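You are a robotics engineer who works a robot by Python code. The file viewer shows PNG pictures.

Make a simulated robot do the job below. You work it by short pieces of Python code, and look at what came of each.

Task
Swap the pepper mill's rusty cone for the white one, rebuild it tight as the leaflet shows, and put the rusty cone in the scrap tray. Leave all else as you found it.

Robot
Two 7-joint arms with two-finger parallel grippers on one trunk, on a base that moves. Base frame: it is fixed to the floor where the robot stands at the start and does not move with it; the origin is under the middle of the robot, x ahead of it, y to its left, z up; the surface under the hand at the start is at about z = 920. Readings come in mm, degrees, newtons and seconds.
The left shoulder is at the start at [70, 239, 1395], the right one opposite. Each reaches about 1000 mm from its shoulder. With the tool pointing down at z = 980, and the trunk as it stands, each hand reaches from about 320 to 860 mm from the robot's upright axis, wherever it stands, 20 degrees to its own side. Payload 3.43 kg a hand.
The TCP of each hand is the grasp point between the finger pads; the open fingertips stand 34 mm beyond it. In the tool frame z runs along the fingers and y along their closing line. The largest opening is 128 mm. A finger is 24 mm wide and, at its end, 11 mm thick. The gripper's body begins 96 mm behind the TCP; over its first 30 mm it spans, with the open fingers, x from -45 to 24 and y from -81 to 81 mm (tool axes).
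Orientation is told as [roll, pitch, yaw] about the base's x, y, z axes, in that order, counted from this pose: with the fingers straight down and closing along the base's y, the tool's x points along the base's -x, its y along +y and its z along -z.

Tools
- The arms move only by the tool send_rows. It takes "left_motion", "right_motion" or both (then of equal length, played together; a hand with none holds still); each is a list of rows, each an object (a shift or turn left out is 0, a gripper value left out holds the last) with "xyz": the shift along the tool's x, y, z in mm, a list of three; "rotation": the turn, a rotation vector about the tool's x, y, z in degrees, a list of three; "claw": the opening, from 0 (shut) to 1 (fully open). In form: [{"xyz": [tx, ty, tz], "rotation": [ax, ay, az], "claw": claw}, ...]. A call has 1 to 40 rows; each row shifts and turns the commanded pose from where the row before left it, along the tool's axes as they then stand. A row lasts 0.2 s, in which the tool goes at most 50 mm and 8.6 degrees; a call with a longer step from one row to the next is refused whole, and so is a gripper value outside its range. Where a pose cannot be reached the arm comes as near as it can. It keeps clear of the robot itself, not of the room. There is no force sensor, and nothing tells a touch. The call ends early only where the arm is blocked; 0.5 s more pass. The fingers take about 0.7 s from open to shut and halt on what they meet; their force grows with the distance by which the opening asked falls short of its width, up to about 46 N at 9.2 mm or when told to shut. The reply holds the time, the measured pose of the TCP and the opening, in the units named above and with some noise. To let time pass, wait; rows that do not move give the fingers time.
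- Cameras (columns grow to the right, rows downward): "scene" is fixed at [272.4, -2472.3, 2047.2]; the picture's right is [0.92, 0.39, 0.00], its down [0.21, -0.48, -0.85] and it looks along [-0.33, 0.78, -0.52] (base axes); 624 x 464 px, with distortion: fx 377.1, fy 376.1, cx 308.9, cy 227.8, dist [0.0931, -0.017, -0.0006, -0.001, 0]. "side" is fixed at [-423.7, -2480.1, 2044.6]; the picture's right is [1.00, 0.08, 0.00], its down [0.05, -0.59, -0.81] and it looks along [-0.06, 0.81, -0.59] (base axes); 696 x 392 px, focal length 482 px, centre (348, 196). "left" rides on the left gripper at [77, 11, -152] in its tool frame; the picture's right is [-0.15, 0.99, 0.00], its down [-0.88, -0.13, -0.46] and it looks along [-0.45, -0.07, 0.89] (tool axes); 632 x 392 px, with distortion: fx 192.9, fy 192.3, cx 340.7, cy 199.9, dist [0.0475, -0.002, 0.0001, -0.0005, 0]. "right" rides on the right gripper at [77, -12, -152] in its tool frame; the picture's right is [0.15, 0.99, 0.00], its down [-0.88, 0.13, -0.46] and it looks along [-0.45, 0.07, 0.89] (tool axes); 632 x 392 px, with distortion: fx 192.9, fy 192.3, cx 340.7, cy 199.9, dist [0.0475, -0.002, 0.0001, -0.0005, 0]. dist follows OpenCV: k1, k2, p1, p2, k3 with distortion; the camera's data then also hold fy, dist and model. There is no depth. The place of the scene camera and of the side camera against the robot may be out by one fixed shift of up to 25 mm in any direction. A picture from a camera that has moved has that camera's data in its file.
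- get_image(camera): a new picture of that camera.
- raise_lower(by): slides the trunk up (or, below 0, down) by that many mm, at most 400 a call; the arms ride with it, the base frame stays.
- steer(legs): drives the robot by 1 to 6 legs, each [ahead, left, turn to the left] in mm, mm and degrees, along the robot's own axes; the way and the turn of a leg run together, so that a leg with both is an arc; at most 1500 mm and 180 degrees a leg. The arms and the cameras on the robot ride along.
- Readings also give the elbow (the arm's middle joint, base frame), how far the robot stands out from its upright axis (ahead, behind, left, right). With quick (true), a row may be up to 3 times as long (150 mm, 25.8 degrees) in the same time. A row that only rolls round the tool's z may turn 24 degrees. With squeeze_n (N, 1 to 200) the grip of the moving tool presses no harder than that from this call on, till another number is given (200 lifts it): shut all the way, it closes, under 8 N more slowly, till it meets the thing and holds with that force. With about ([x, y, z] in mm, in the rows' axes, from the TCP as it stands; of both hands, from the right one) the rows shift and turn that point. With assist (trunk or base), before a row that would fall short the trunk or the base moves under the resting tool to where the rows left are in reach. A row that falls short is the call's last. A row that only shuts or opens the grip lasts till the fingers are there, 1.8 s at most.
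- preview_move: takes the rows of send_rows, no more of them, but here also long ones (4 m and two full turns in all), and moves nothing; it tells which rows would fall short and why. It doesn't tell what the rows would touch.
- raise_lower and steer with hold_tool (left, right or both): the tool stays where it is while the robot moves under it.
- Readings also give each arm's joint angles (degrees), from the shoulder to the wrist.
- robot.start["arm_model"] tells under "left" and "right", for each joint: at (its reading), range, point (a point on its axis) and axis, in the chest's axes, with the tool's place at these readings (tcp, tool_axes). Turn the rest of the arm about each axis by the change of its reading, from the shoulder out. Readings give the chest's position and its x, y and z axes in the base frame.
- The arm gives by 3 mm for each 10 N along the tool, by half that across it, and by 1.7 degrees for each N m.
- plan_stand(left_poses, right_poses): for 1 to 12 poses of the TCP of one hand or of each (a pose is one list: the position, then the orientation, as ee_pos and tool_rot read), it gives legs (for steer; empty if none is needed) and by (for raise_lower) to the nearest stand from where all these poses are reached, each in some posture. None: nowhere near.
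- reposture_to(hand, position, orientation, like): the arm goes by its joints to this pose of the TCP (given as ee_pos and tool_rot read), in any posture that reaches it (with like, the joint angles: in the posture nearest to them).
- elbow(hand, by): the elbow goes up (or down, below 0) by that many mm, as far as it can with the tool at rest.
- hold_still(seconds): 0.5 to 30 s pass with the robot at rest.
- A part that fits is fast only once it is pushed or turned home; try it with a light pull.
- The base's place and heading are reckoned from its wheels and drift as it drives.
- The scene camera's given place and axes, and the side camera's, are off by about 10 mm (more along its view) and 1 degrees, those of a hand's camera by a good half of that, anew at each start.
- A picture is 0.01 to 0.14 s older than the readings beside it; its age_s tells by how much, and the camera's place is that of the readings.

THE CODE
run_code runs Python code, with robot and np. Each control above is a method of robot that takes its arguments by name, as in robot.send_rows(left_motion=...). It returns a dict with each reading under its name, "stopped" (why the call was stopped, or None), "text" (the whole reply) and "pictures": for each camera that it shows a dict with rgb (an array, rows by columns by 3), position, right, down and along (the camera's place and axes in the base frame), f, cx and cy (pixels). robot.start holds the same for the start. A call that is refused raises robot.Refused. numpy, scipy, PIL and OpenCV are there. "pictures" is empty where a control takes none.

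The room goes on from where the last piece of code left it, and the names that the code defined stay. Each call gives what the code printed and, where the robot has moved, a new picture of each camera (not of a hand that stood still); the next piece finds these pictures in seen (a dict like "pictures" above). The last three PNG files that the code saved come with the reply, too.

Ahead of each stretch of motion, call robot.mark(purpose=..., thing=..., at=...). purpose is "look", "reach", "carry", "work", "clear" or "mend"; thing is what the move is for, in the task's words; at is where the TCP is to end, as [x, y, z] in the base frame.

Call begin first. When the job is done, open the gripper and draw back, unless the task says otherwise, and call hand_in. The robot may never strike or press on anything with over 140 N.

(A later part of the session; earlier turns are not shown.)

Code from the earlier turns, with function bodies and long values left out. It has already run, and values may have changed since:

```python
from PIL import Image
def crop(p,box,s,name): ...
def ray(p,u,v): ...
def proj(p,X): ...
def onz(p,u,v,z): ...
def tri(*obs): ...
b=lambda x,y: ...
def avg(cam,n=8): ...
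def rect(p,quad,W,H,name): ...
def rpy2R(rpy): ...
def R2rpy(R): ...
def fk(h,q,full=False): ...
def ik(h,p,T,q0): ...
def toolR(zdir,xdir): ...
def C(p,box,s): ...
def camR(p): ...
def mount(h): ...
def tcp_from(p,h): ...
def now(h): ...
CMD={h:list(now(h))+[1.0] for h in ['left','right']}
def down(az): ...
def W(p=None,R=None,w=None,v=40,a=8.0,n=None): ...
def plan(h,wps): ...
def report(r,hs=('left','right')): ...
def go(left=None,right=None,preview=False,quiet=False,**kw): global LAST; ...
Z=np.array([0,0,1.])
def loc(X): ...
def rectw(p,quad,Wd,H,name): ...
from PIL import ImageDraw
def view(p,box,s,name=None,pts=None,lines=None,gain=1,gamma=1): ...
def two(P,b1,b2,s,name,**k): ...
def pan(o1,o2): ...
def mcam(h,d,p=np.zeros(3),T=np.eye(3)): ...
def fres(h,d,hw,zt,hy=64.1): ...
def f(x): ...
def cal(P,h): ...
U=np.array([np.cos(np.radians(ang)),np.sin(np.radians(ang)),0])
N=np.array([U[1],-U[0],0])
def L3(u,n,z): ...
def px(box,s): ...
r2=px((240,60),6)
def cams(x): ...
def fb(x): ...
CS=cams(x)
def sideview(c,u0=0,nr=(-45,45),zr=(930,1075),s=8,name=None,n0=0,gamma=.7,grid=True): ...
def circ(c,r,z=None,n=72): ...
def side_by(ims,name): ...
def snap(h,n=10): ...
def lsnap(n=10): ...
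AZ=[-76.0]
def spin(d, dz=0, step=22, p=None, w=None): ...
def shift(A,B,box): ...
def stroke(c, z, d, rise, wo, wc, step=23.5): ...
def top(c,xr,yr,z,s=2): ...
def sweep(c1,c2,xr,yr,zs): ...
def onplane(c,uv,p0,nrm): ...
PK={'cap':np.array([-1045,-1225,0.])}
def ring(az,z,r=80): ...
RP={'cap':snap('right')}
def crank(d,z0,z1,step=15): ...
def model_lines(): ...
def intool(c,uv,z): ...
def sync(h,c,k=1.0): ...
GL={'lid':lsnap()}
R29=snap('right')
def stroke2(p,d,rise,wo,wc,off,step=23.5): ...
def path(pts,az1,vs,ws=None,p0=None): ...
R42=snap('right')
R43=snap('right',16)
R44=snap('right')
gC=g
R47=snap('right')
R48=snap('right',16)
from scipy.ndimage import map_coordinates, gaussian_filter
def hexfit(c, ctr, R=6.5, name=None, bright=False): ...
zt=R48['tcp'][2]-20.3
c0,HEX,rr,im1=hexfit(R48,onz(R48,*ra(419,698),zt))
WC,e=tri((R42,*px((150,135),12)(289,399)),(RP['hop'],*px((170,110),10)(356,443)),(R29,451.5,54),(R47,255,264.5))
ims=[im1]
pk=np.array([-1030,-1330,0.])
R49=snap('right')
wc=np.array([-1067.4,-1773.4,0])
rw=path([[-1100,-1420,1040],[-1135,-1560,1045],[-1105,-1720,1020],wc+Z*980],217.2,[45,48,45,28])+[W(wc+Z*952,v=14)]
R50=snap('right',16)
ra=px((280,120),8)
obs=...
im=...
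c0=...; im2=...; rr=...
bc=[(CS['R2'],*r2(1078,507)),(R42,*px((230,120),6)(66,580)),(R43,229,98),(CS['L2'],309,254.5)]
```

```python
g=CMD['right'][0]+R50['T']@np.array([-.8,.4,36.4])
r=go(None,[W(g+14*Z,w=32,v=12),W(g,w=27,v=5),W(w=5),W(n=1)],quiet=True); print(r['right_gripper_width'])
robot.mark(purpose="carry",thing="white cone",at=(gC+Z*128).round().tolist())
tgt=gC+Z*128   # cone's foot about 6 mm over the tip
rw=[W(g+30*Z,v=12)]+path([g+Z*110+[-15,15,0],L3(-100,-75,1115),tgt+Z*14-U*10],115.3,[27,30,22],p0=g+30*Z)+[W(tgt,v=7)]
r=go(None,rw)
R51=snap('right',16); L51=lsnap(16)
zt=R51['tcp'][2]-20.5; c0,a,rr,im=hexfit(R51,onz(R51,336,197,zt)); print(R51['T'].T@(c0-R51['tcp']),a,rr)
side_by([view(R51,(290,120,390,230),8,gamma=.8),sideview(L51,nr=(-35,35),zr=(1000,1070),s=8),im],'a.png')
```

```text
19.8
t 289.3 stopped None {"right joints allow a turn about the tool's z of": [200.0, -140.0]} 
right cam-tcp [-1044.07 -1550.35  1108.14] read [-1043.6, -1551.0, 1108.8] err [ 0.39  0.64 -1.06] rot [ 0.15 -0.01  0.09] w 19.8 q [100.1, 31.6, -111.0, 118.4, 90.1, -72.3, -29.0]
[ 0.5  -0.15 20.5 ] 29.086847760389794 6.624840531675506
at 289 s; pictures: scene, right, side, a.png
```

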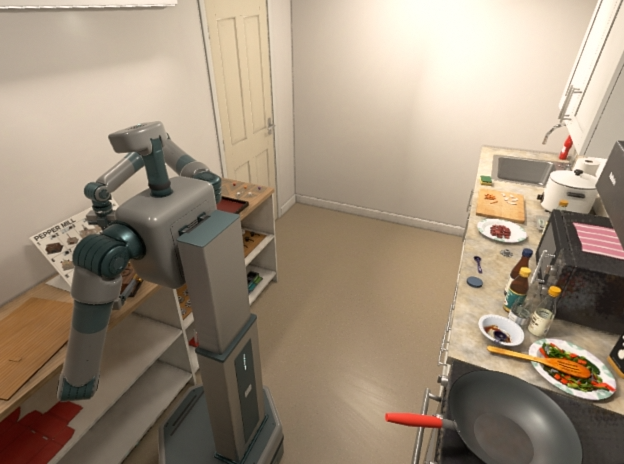

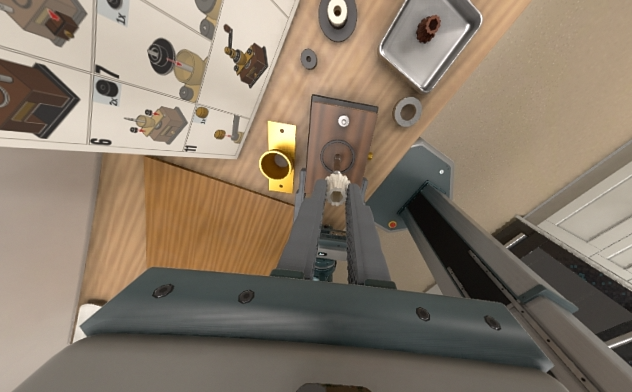

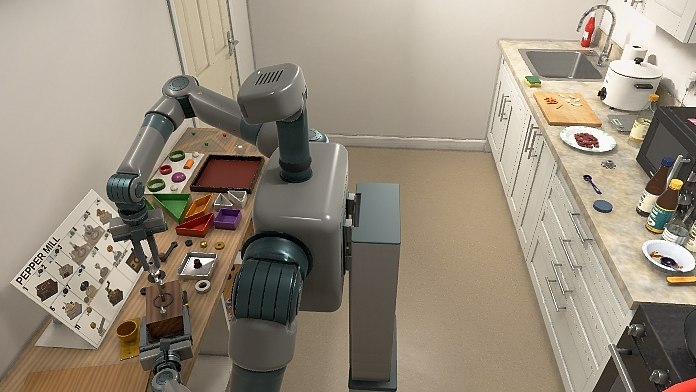

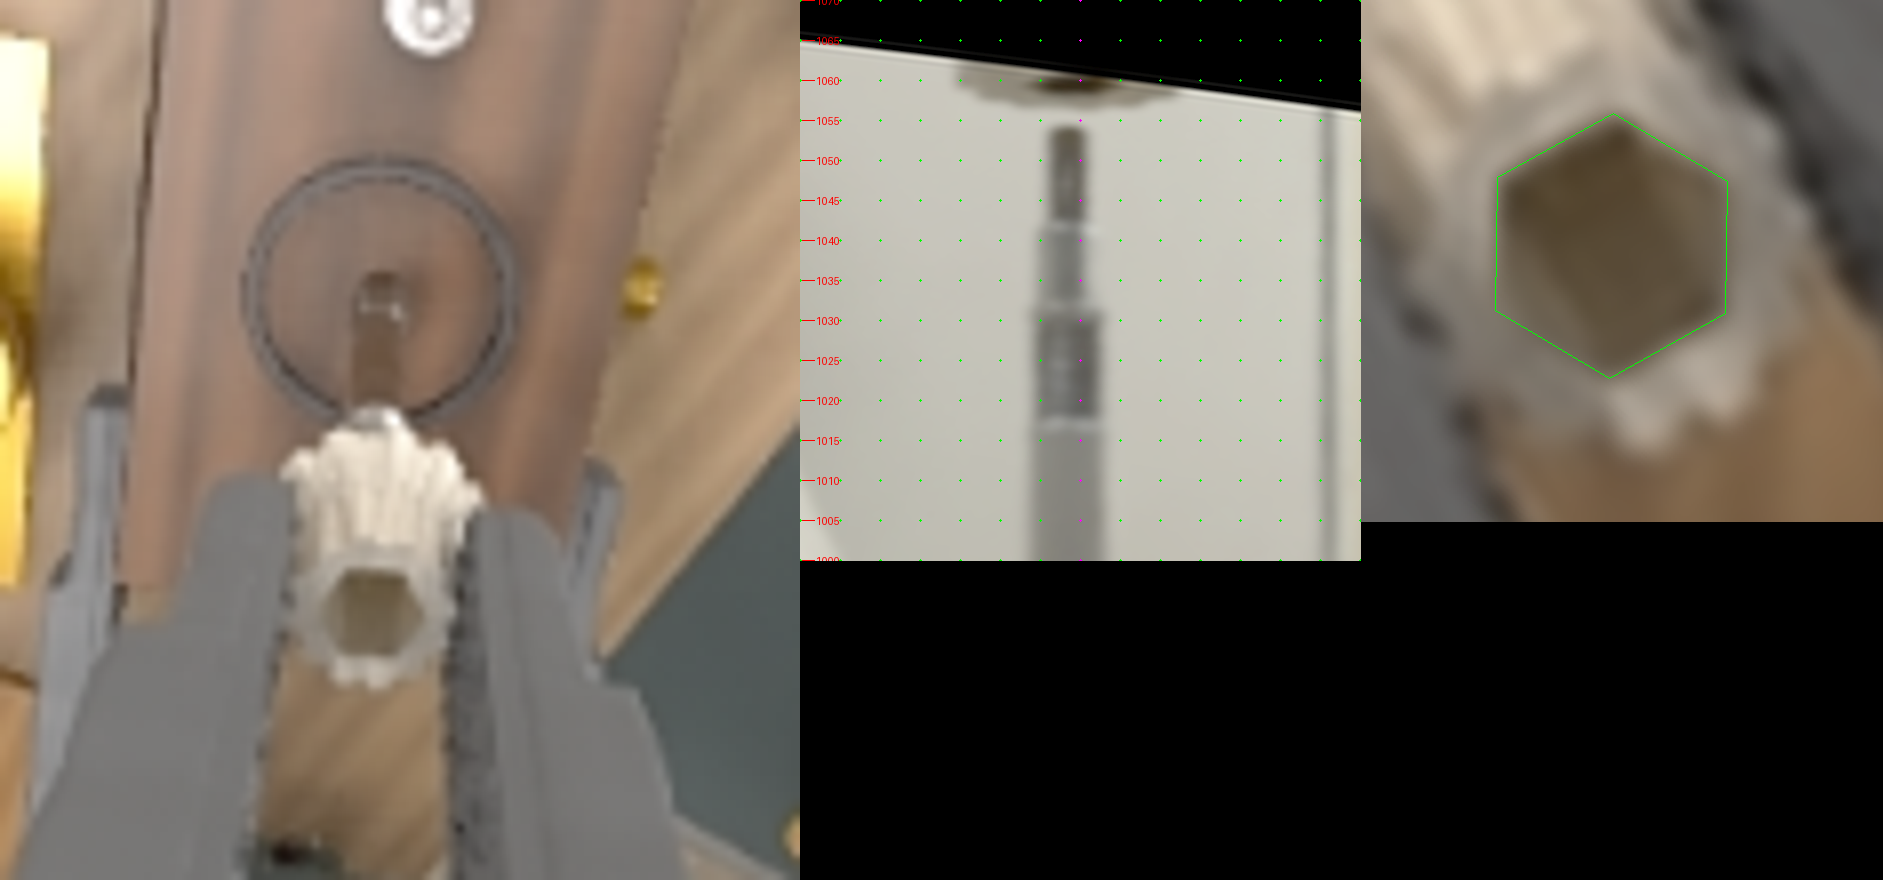

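```python
def circfit(c,ctr,R,sign=1,name=None,h=None,dr=.8,arcs=None):
    # best level circle of radius R near ctr; sign=+1: brighter outside
    from scipy.optimize import minimize
    g=gaussian_filter(c['rgb'].astype(float).mean(2),.4); t=np.linspace(0,2*np.pi,90,endpoint=False); e=np.stack([np.cos(t),np.sin(t),0*t],1)
    def smp(P): uv=proj(c,P); return map_coordinates(g,[uv[:,1],uv[:,0]],order=1)
    def cost(x):
        p=ctr+[x[0],x[1],0]; d=(smp(p+e*(R+x[2]+dr))-smp(p+e*(R+x[2]-dr)))
        d=np.abs(d) if sign==0 else d*sign
        return -np.mean(np.tanh(d/25))
    b=minimize(cost,[0,0,0],method='Nelder-Mead',options=dict(initial_simplex=np.r_[np.zeros((1,3)),np.diag([.8,.8,.4])]))
    return ctr+[b.x[0],b.x[1],0],R+b.x[2],-b.fun
for nm,c,uv,st in (('R48',R48,px((290,120),9)(430,300),(343.7,118.5)),('R51',R51,px((290,120),8)(379,291),px((290,120),8)(430,16))):
    X,rr,q=circfit(c,onz(c,*uv,934.5),28.3); print(nm,c['T'].T@(X-c['tcp']),rr,q,'vertical offset',X[:2]-c['tcp'][:2],loc(X),loc(onz(c,*st,966)))
```

```text
R48 [  2.18  -2.28 184.82] 27.85969435504764 0.38135174811834777 vertical offset [-2.31  0.14] [  0.13  -0.55 934.5 ] [ 57.61   1.38 966.  ]
R51 [ -0.04  -1.75 173.97] 27.865377990183564 0.3403931502892581 vertical offset [-1.53 -0.34] [ -0.1   -0.29 934.5 ] [ 56.29   0.97 966.  ]
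at 289 s; pictures: none, as the robot has not moved
```

```python
robot.mark(purpose="work",thing="white cone",at=gC.round().tolist())
p=CMD['right'][0]-0.7*N-0.3*U; AZ[0]=116
r=go(None,[W(p-4*Z,down(116),v=4),W(p-26*Z,v=6)])
R52=snap('right',16); L52=lsnap(16)
zt=R52['tcp'][2]-21.3; c0,a,rr,im=hexfit(R52,onz(R52,336,197,zt))
side_by([view(R52,(310,165,365,220),12,gamma=.8),sideview(L52,nr=(-35,35),zr=(1000,1070),s=8),im],'a.png')
```

```text
t 291.0 stopped None {"right joints allow a turn about the tool's z of": [200.0, -140.0]} 
right cam-tcp [-1044.49 -1552.68  1083.83] read [-1043.6, -1552.9, 1084.1] err [ 0.47 -1.13  0.63] rot [ 0.12 -0.08 -0.17] w 19.8 q [97.5, 31.0, -112.0, 117.7, 87.2, -71.1, -28.8]
at 291 s; pictures: scene, right, side, a.png
```

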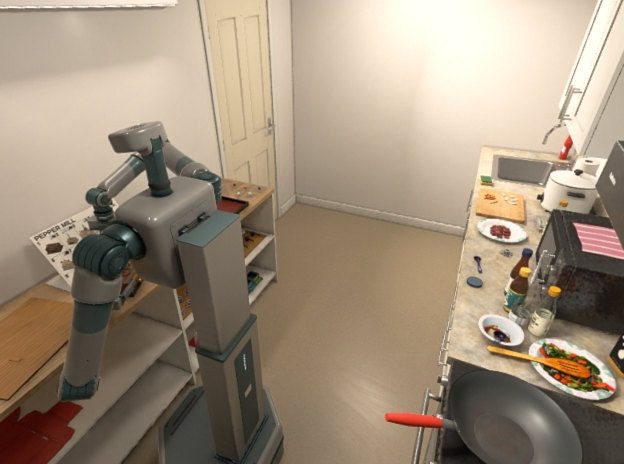

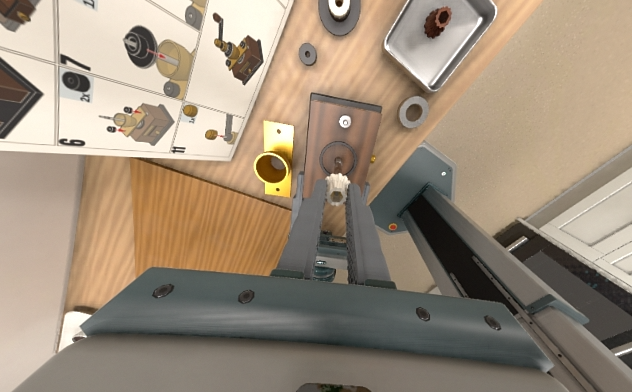

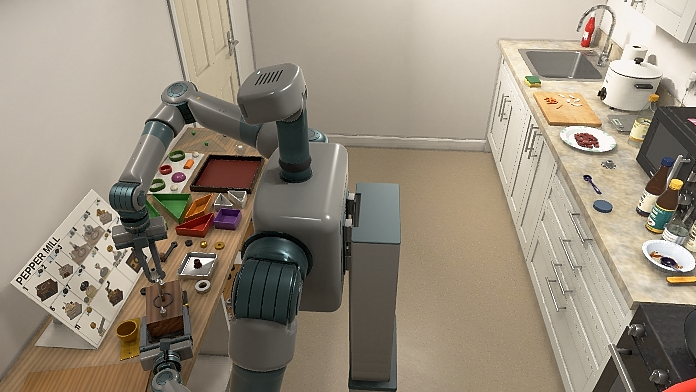

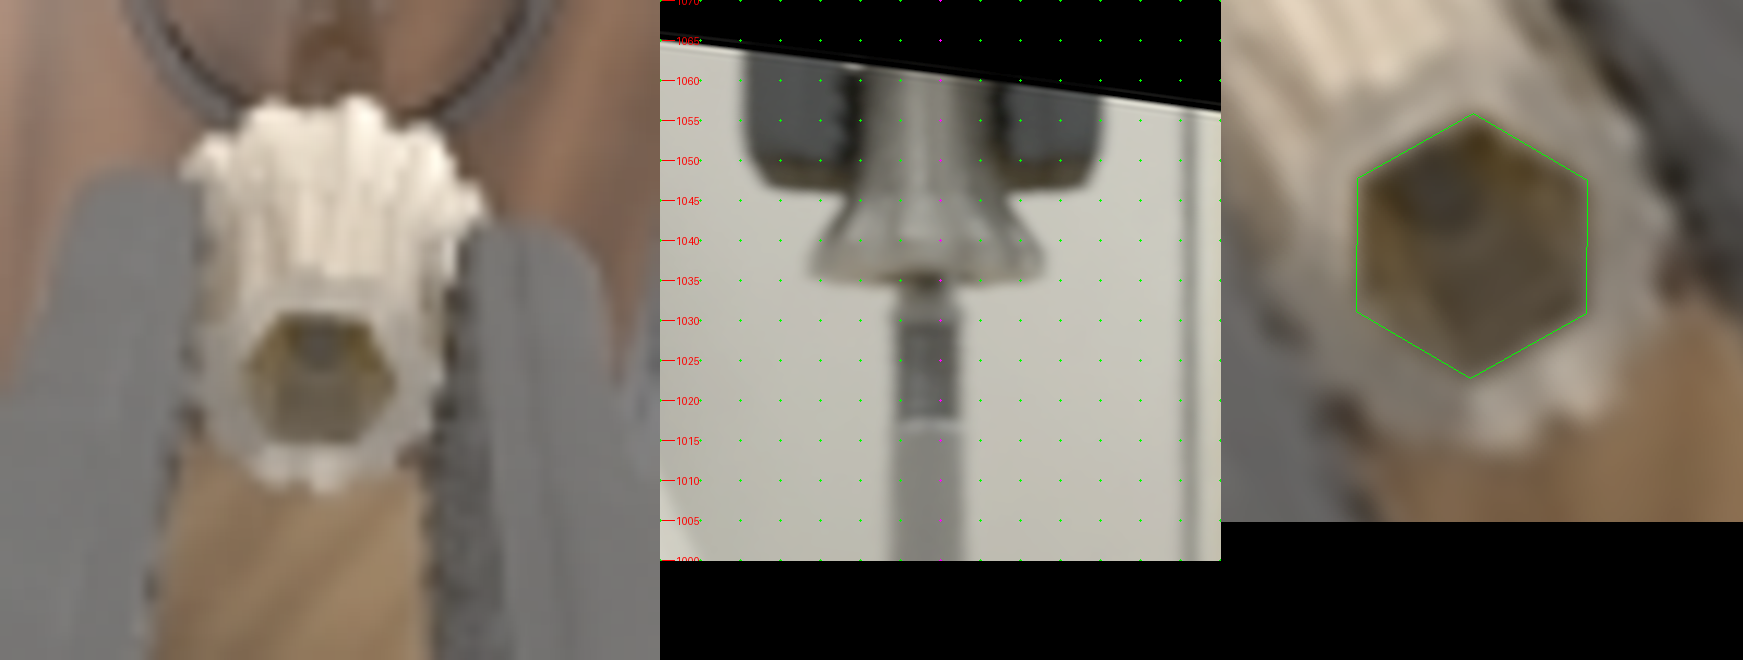

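```python
p=CMD['right'][0]-1.1*U
r=go(None,[W(p-2*Z),W(p-12*Z,v=3.4)])
R53=snap('right',16); L53=lsnap(16)
zt=R53['tcp'][2]-21.3; c0,a,rr,im=hexfit(R53,onz(R53,336,197,zt))
side_by([view(R53,(310,165,365,220),12,gamma=.8),sideview(L53,nr=(-35,35),zr=(1000,1070),s=8),im],'a.png')
```

```text
t 292.3 stopped None {"right joints allow a turn about the tool's z of": [200.0, -140.0]} 
right cam-tcp [-1043.37 -1553.36  1070.14] read [-1043.9, -1554.1, 1071.2] err [ 1.12 -0.81 -1.06] rot [ 0.17 -0.04 -0.05] w 19.8 q [96.3, 30.6, -112.5, 117.2, 85.8, -70.6, -28.5]
at 292 s; pictures: scene, right, side, a.png
```

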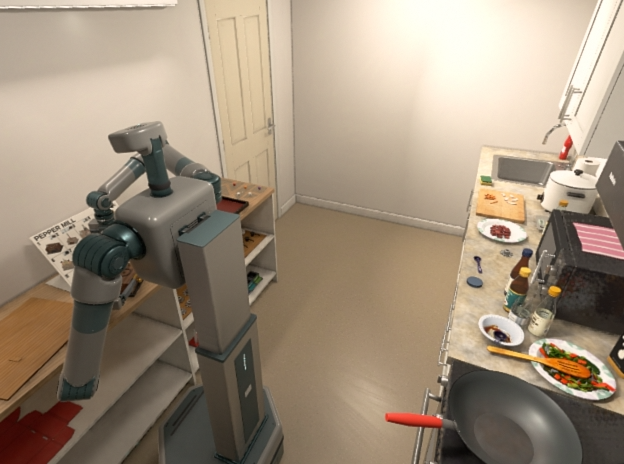

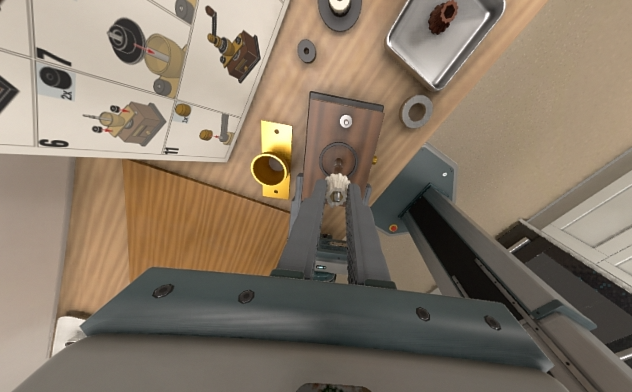

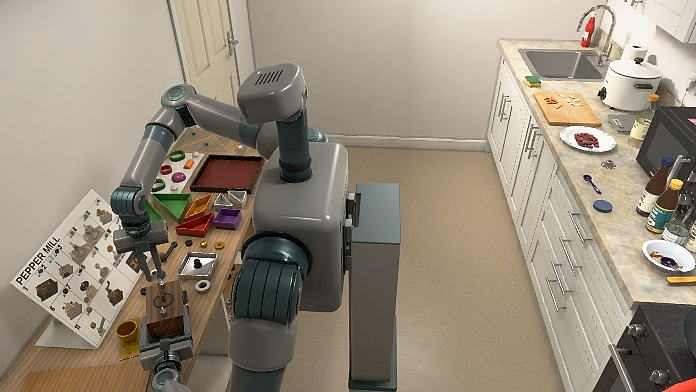

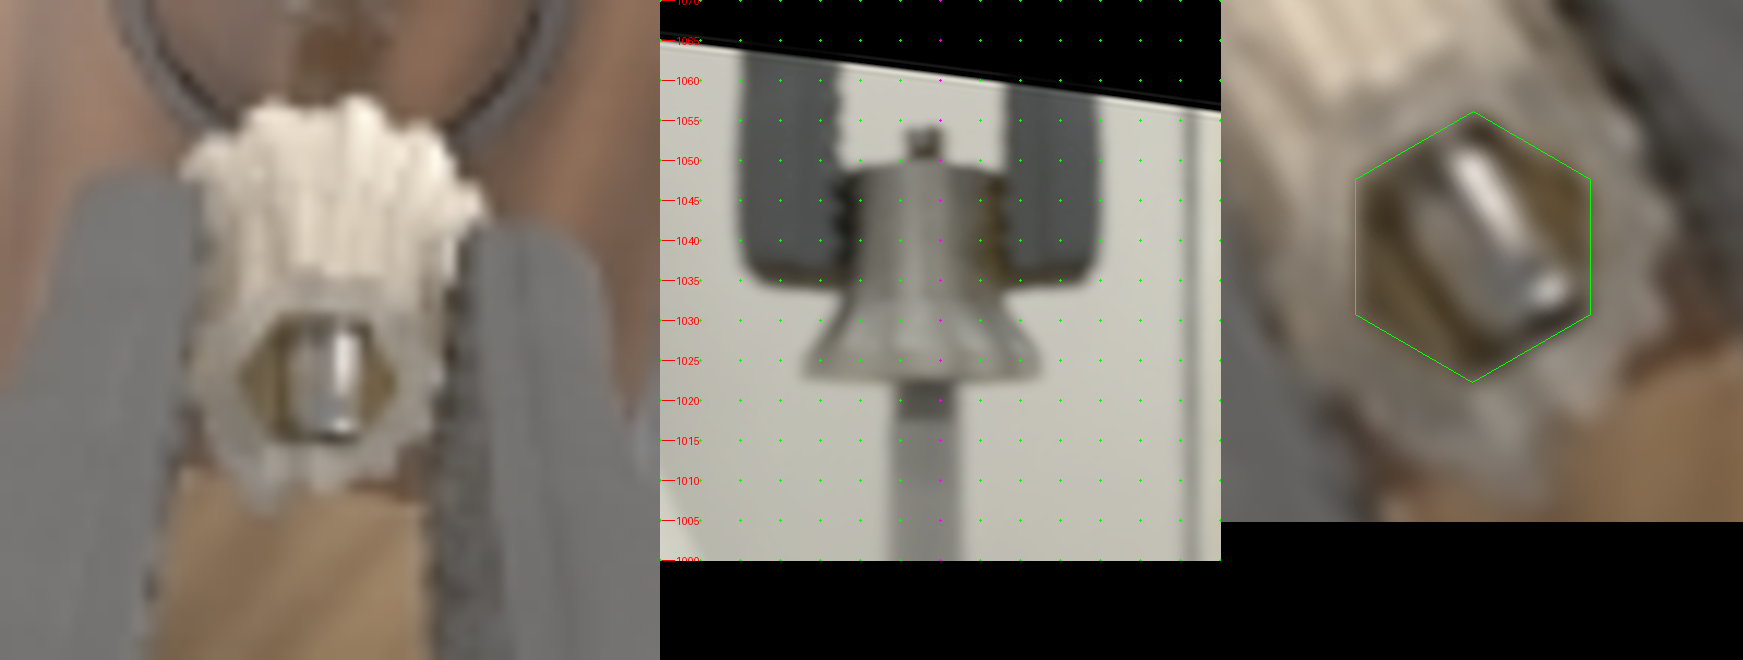

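```python
p=CMD['right'][0].copy()
r=go(None,[W(p-12*Z+.2*N,v=4),W(p-60*Z+.7*N,v=12),W(p-70*Z+.7*N,v=2.5)])
R54=snap('right',16); L54=lsnap(16)
side_by([view(R54,(295,140,380,260),8,gamma=.8),sideview(L54,nr=(-35,35),zr=(920,1065),s=7)],'a.png')
```

```text
t 295.3 stopped None {"right joints allow a turn about the tool's z of": [210.0, -140.0]} 
right cam-tcp [-1044.06 -1552.91  1001.42] read [-1043.5, -1553.7, 1001.3] err [-0.21 -0.66  0.22] rot [ 0.34  0.   -0.04] w 19.8 q [89.6, 29.1, -115.8, 113.6, 78.4, -66.7, -27.6]
at 295 s; pictures: scene, right, side, a.png
```

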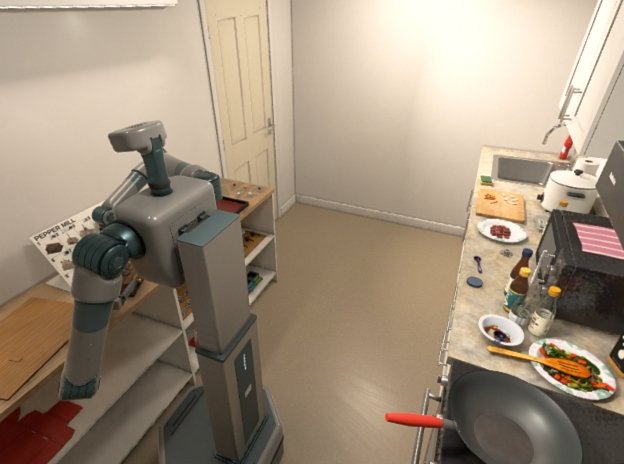

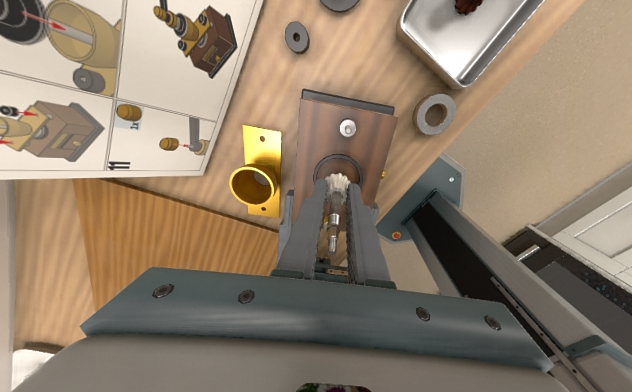

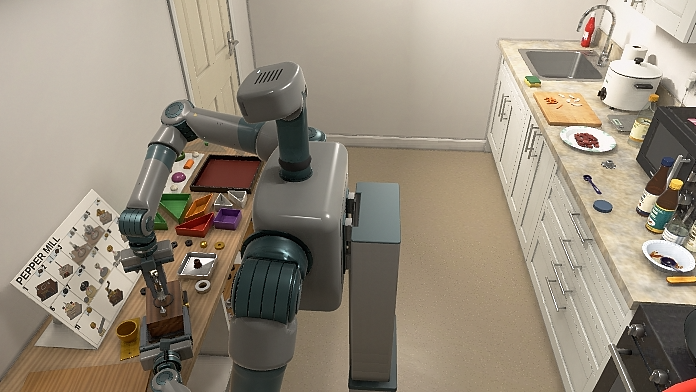

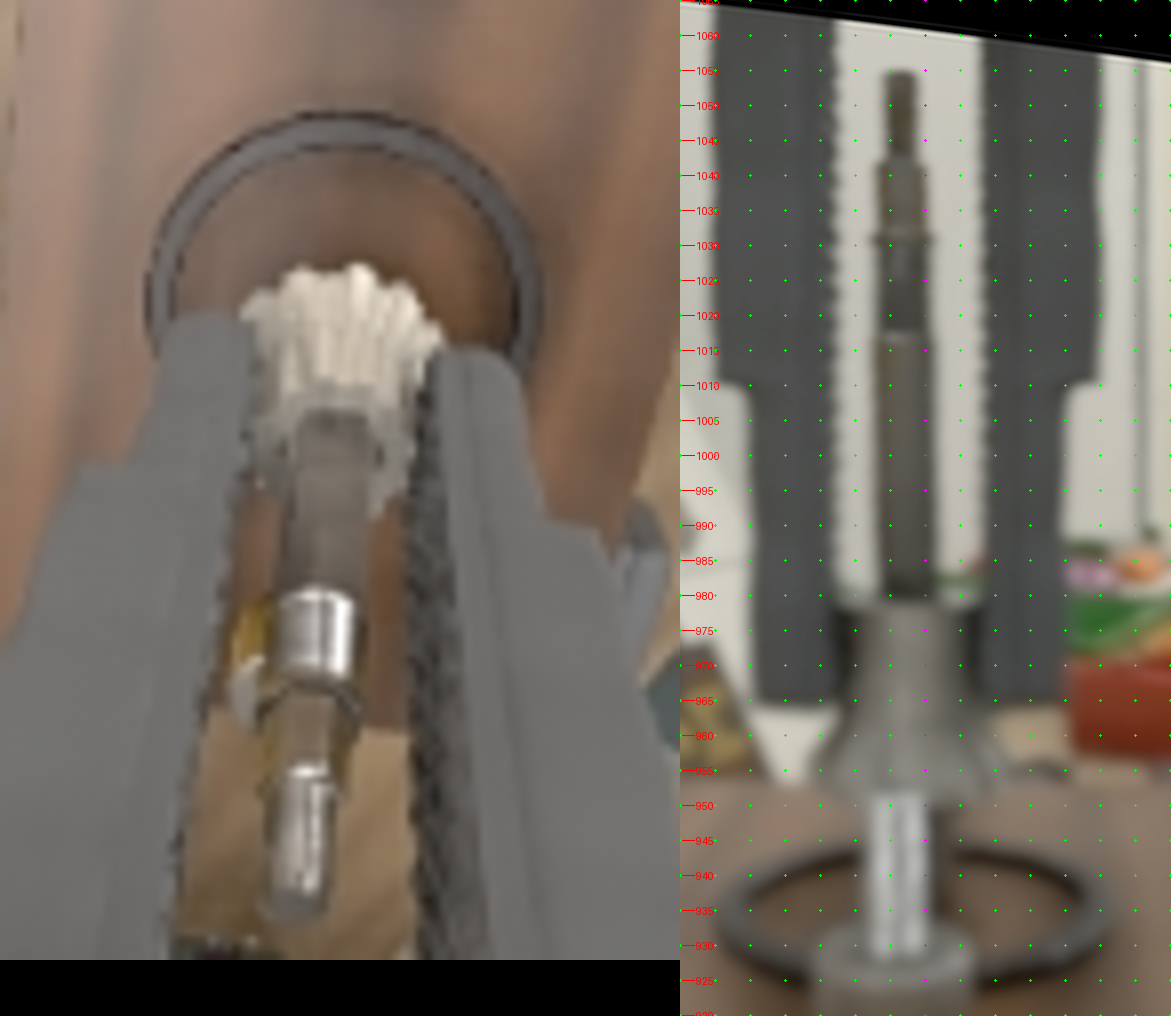

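```python
p=CMD['right'][0]+0.9*N+0.9*U
r=go(None,[W(p-3*Z),W(p-18*Z,v=5),W(p-24*Z,v=2)])
R55=snap('right',16); L55=lsnap(16)
side_by([view(R55,(295,140,380,280),7,gamma=.8),sideview(L55,nr=(-35,35),zr=(920,1065),s=7),sideview(GL['cone'],nr=(-35,35),zr=(920,1065),s=7)],'a.png')
```

```text
t 296.8 stopped None {"right joints allow a turn about the tool's z of": [210.0, -150.0]} 
right cam-tcp [-1042.33 -1552.1    981.45] read [-1042.9, -1552.2, 980.6] err [ 1.09 -1.05  4.25] rot [ 0.19  0.05 -0.17] w 19.8 q [87.4, 28.9, -116.5, 112.4, 76.3, -65.7, -27.7]
at 297 s; pictures: scene, right, side, a.png
```

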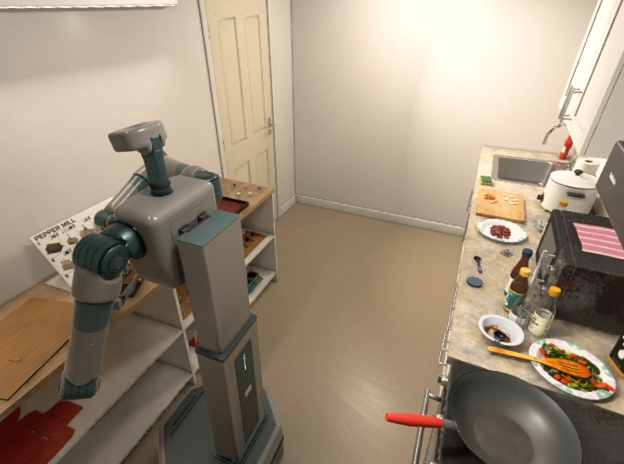

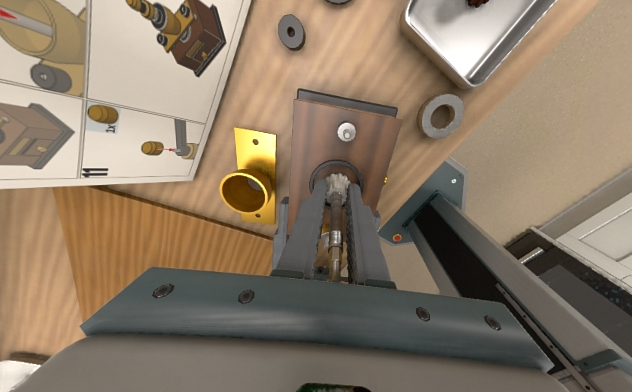

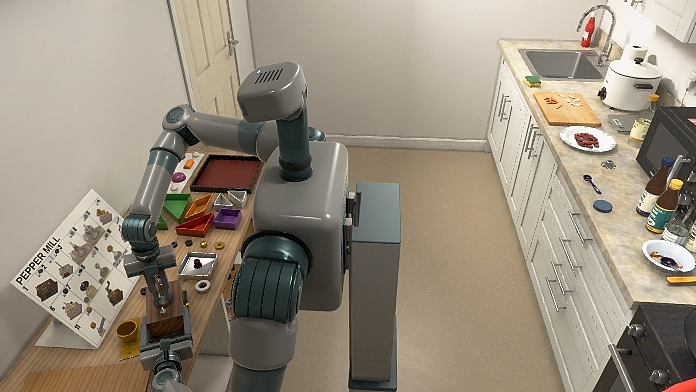

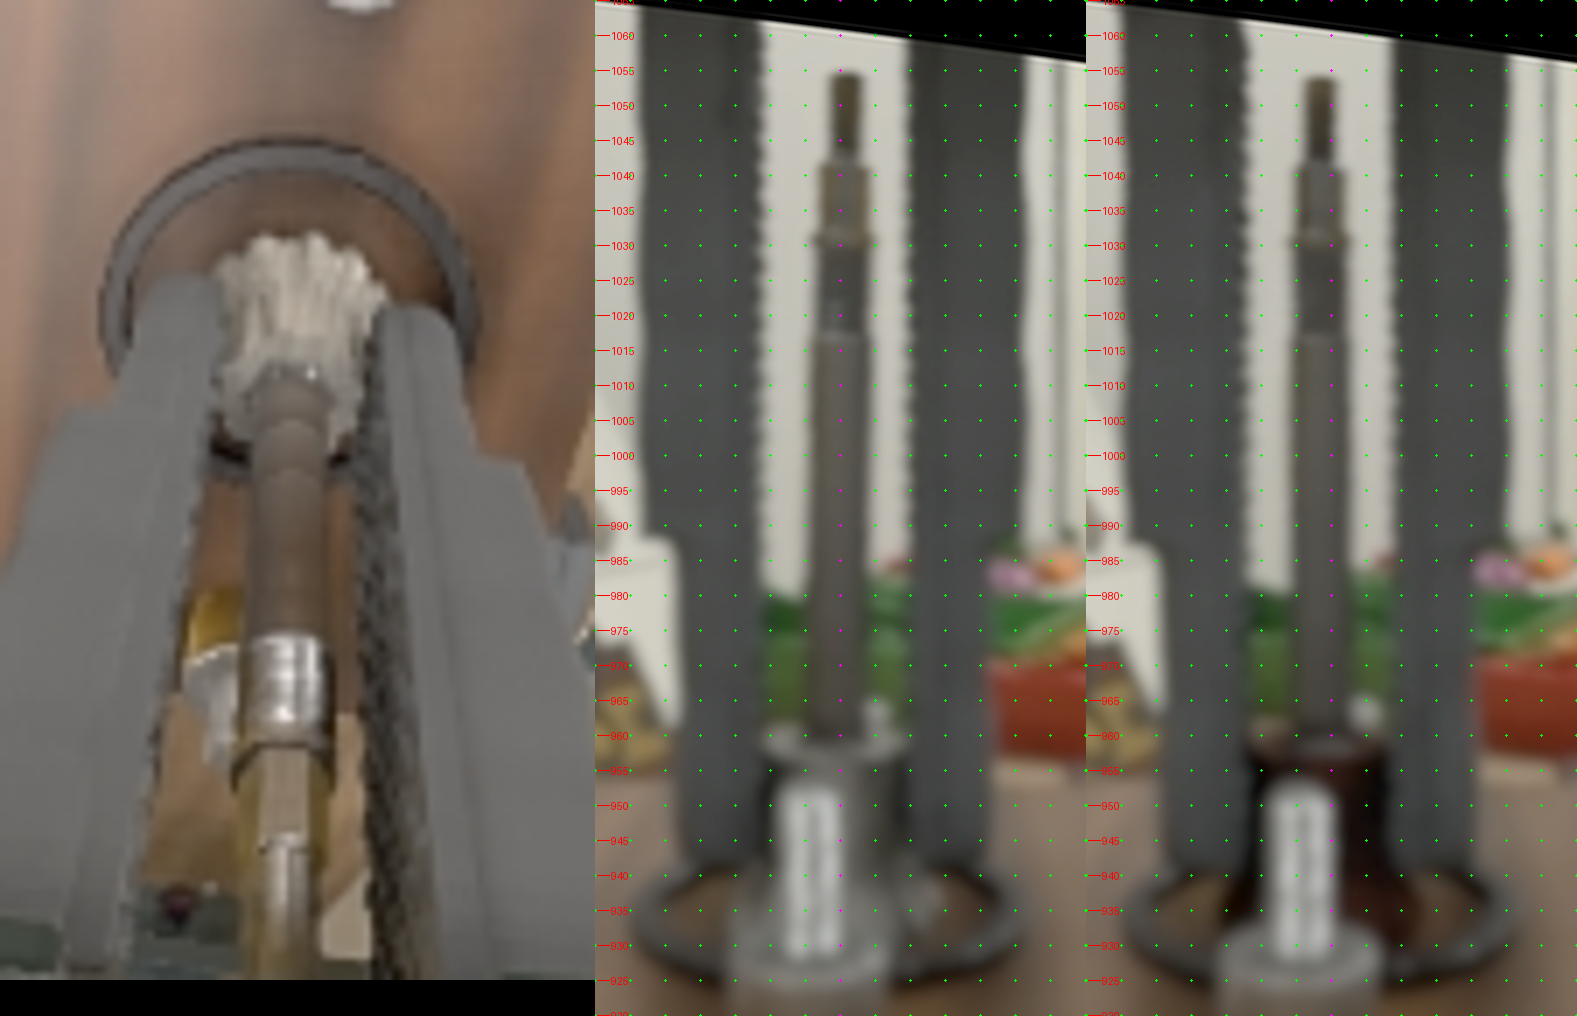

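```python
gW=CMD['right'][0]+3.3*Z
robot.mark(purpose="clear",thing="white cone",at=(gW+45*Z+50*U).round().tolist())
r=go(None,[W(gW),W(w=38),W(gW+34*Z,v=17)],quiet=True)
R56=snap('right',16); L56=lsnap(16); print(R56['tcp']-CMD['right'][0])
pk=PK['ring']; AZ[0]=115.3
robot.mark(purpose="reach",thing="grinding ring",at=(pk+Z*940).round().tolist())
r=go(None,[W(gW+42*Z+48*U,down(115.3),v=24),W(pk+Z*1000+[-10,-15,0],w=62,v=36),W(pk+Z*945,v=22)])
R57=snap('right',12)
X,rr,q=circfit(R57,onz(R57,337,181,879.3),23.8,sign=0); d=R57['T'].T@(X-R57['tcp']); print(X,rr,q,d)
side_by([view(R56,(295,130,380,250),7,gamma=.8),sideview(L56,nr=(-35,35),zr=(920,1040),s=7),view(R57,(290,130,390,230),8,lines=[circ(X,rr)])],'a.png')
```

```text
[ 0.22 -0.6   0.14]
t 300.8 stopped None {"right joints allow a turn about the tool's z of": [210.0, -150.0]} 
right cam-tcp [ -978.94 -1427.8    945.3 ] read [-977.6, -1428.0, 944.3] err [-0.94  0.2   0.3 ] rot [ 0.   -0.    0.13] w 62.2 q [85.8, 46.2, -123.7, 123.9, 64.8, -62.2, -29.4]
[ -978.06 -1427.62   879.3 ] 23.400564438377387 0.5612824506653 [ 0.16  0.3  65.5 ]
at 301 s; pictures: scene, right, side, a.png
```

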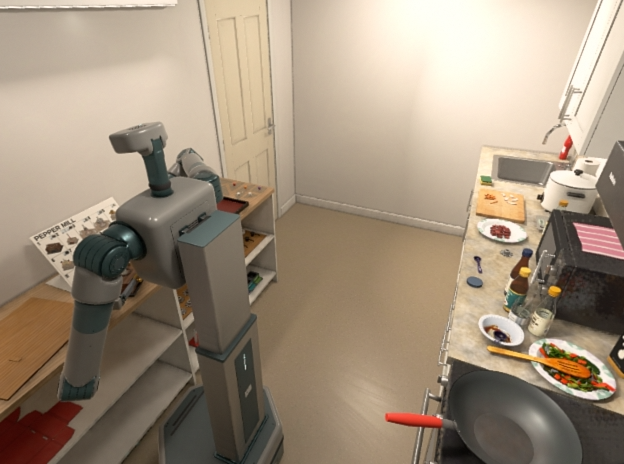

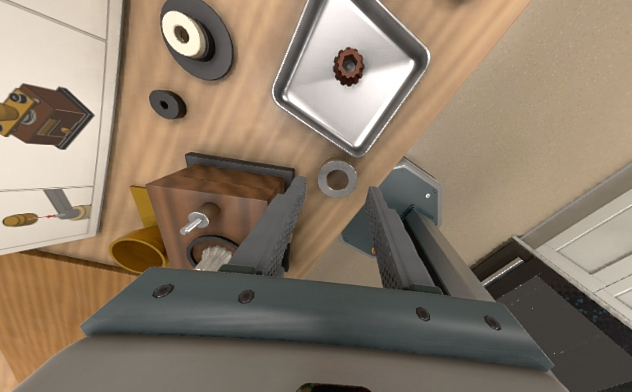

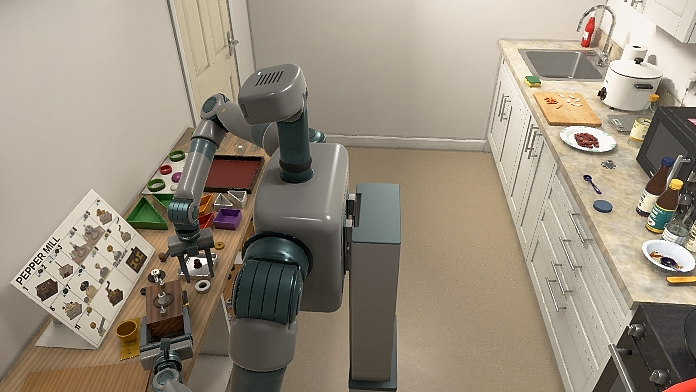

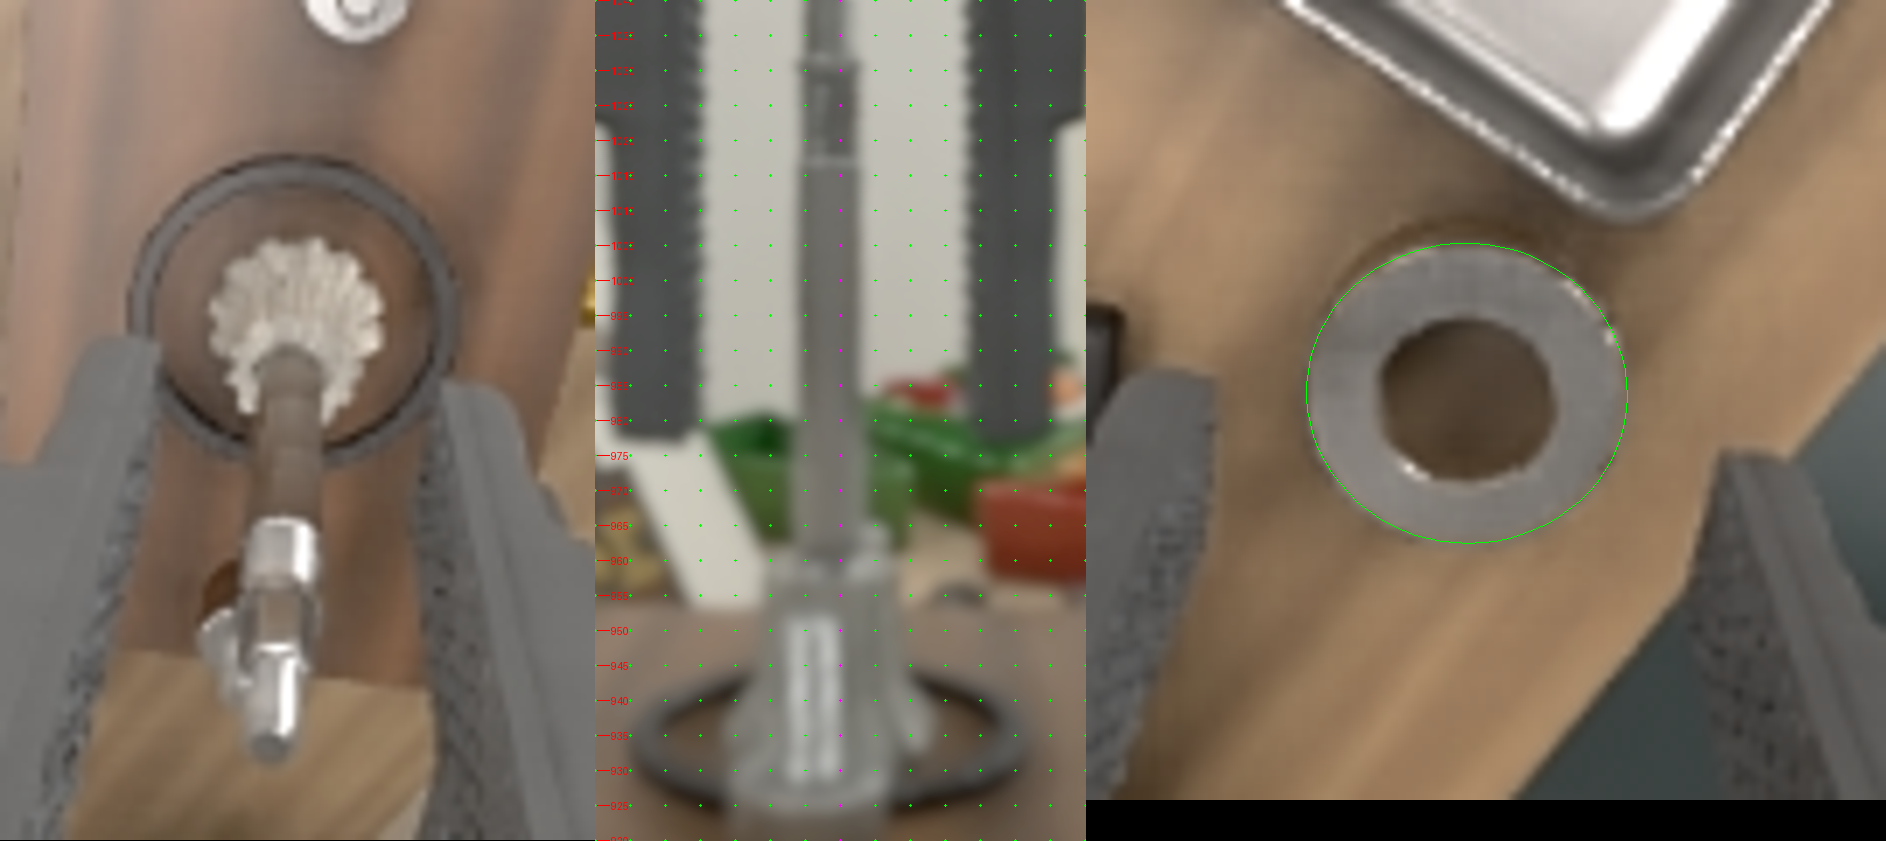

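```python
g=CMD['right'][0]+R57['T']@np.array([d[0],d[1],d[2]-21.5])
r=go(None,[W(g+14*Z,w=59,v=15),W(g,w=56,v=5),W(w=34),W(n=1)],quiet=True); print(r['right_gripper_width'])
AXC=np.array([gW[0],gW[1],0])
robot.mark(purpose="carry",thing="grinding ring",at=(AXC+Z*971).round().tolist())
r=go(None,[W(g+30*Z,v=15),W(g+Z*150+[-8,-12,0],v=40),W(AXC+Z*1120+40*U+20*N,v=36),W(AXC+Z*1112,v=18),W(AXC+Z*1085,v=10),W(AXC+Z*1005,v=20),W(AXC+Z*982,v=8)])
R58=snap('right',12); L58=lsnap(12)
X,rr,q=circfit(R58,onz(R58,336.5,196,R58['tcp'][2]-21.5),23.8,sign=0); print(R58['T'].T@(X-R58['tcp']),rr,q)
side_by([view(R58,(285,145,390,240),8,gamma=.8,lines=[circ(X,rr),circ(X,28.3,934.5)]),sideview(L58,nr=(-40,40),zr=(920,1000),s=9)],'a.png')
```

```text
47.5
t 308.0 stopped None {"right joints allow a turn about the tool's z of": [210.0, -150.0]} 
right cam-tcp [-1041.94 -1552.67   984.7 ] read [-1042.0, -1553.0, 985.0] err [ 1.49 -1.62  2.7 ] rot [-0.27  0.14  0.21] w 47.2 q [89.2, 28.9, -117.6, 113.1, 77.3, -64.6, -27.0]
[ 3.13  0.02 21.49] 24.009410460471823 0.5962042613015631
at 308 s; pictures: scene, right, side, a.png
```

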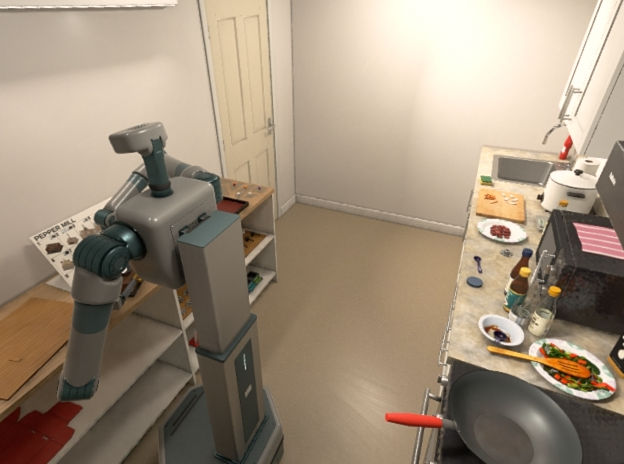

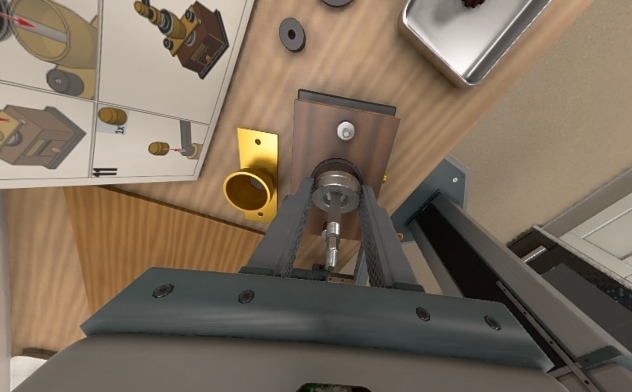

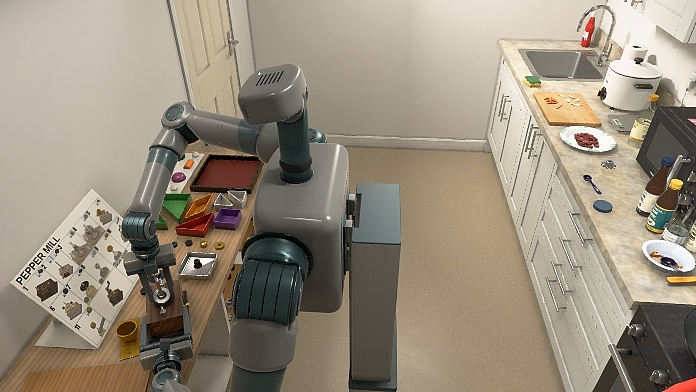

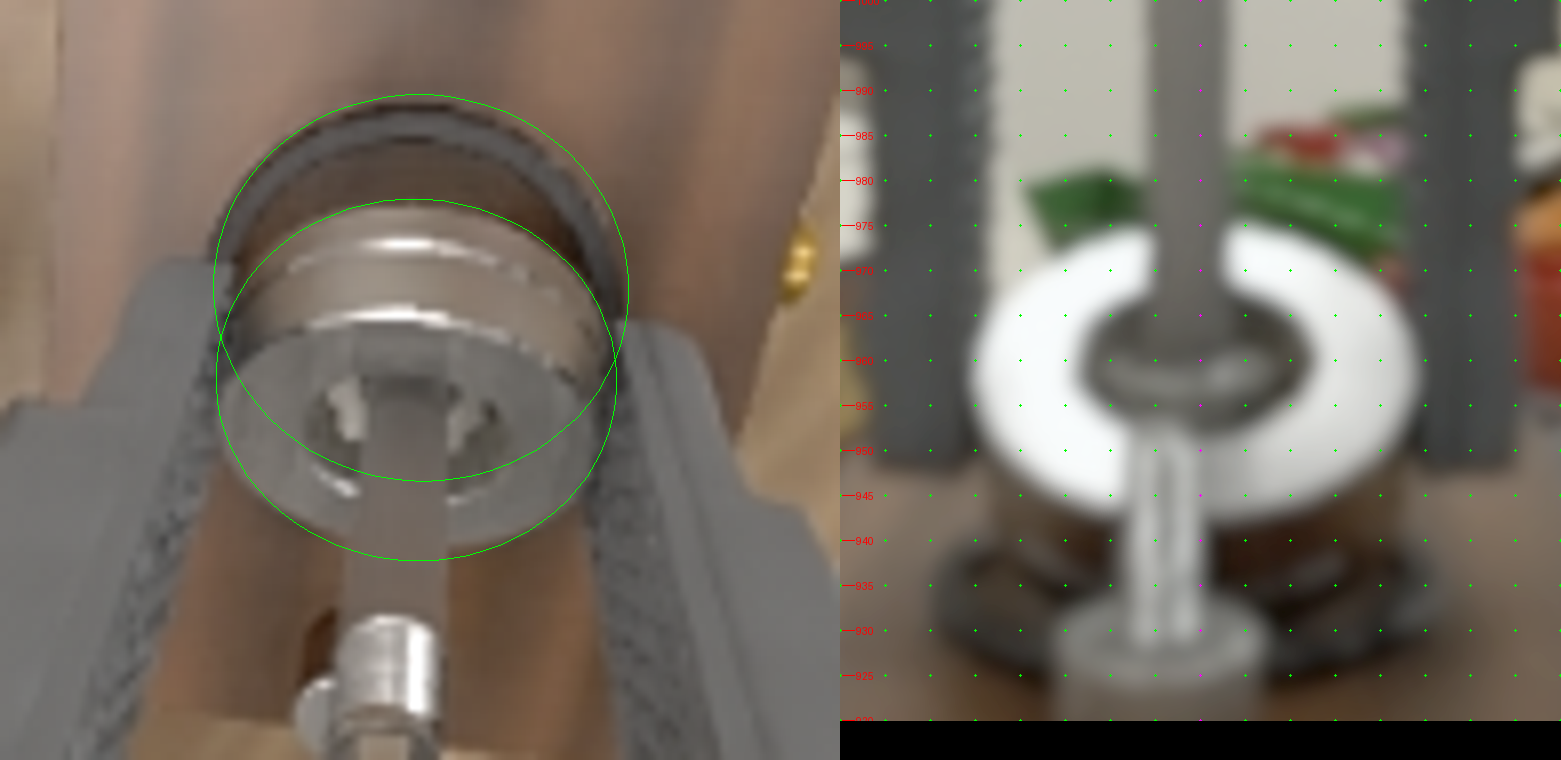

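```python
robot.mark(purpose="mend",thing="grinding ring",at=(AXC+Z*973).round().tolist())
p=CMD['right'][0]+2.0*U-0.5*N
r=go(None,[W(p+3.5*Z,n=2),W(n=1),W(p-5*Z,v=1.7)],squeeze_n=4)
R59=snap('right',12); L59=lsnap(12)
side_by([view(R59,(285,145,390,240),8,gamma=.8),sideview(L59,nr=(-40,40),zr=(920,1000),s=9)],'a.png')
```

```text
t 310.0 stopped None {"right joints allow a turn about the tool's z of": [210.0, -150.0]} 
right cam-tcp [-1042.85 -1549.89   977.18] read [-1044.5, -1550.8, 977.1] err [ 1.89 -0.43  0.18] rot [-0.1  -0.09  0.11] w 47.6 q [88.5, 29.0, -117.8, 112.6, 76.7, -64.3, -27.2]
at 310 s; pictures: scene, right, side, a.png
```

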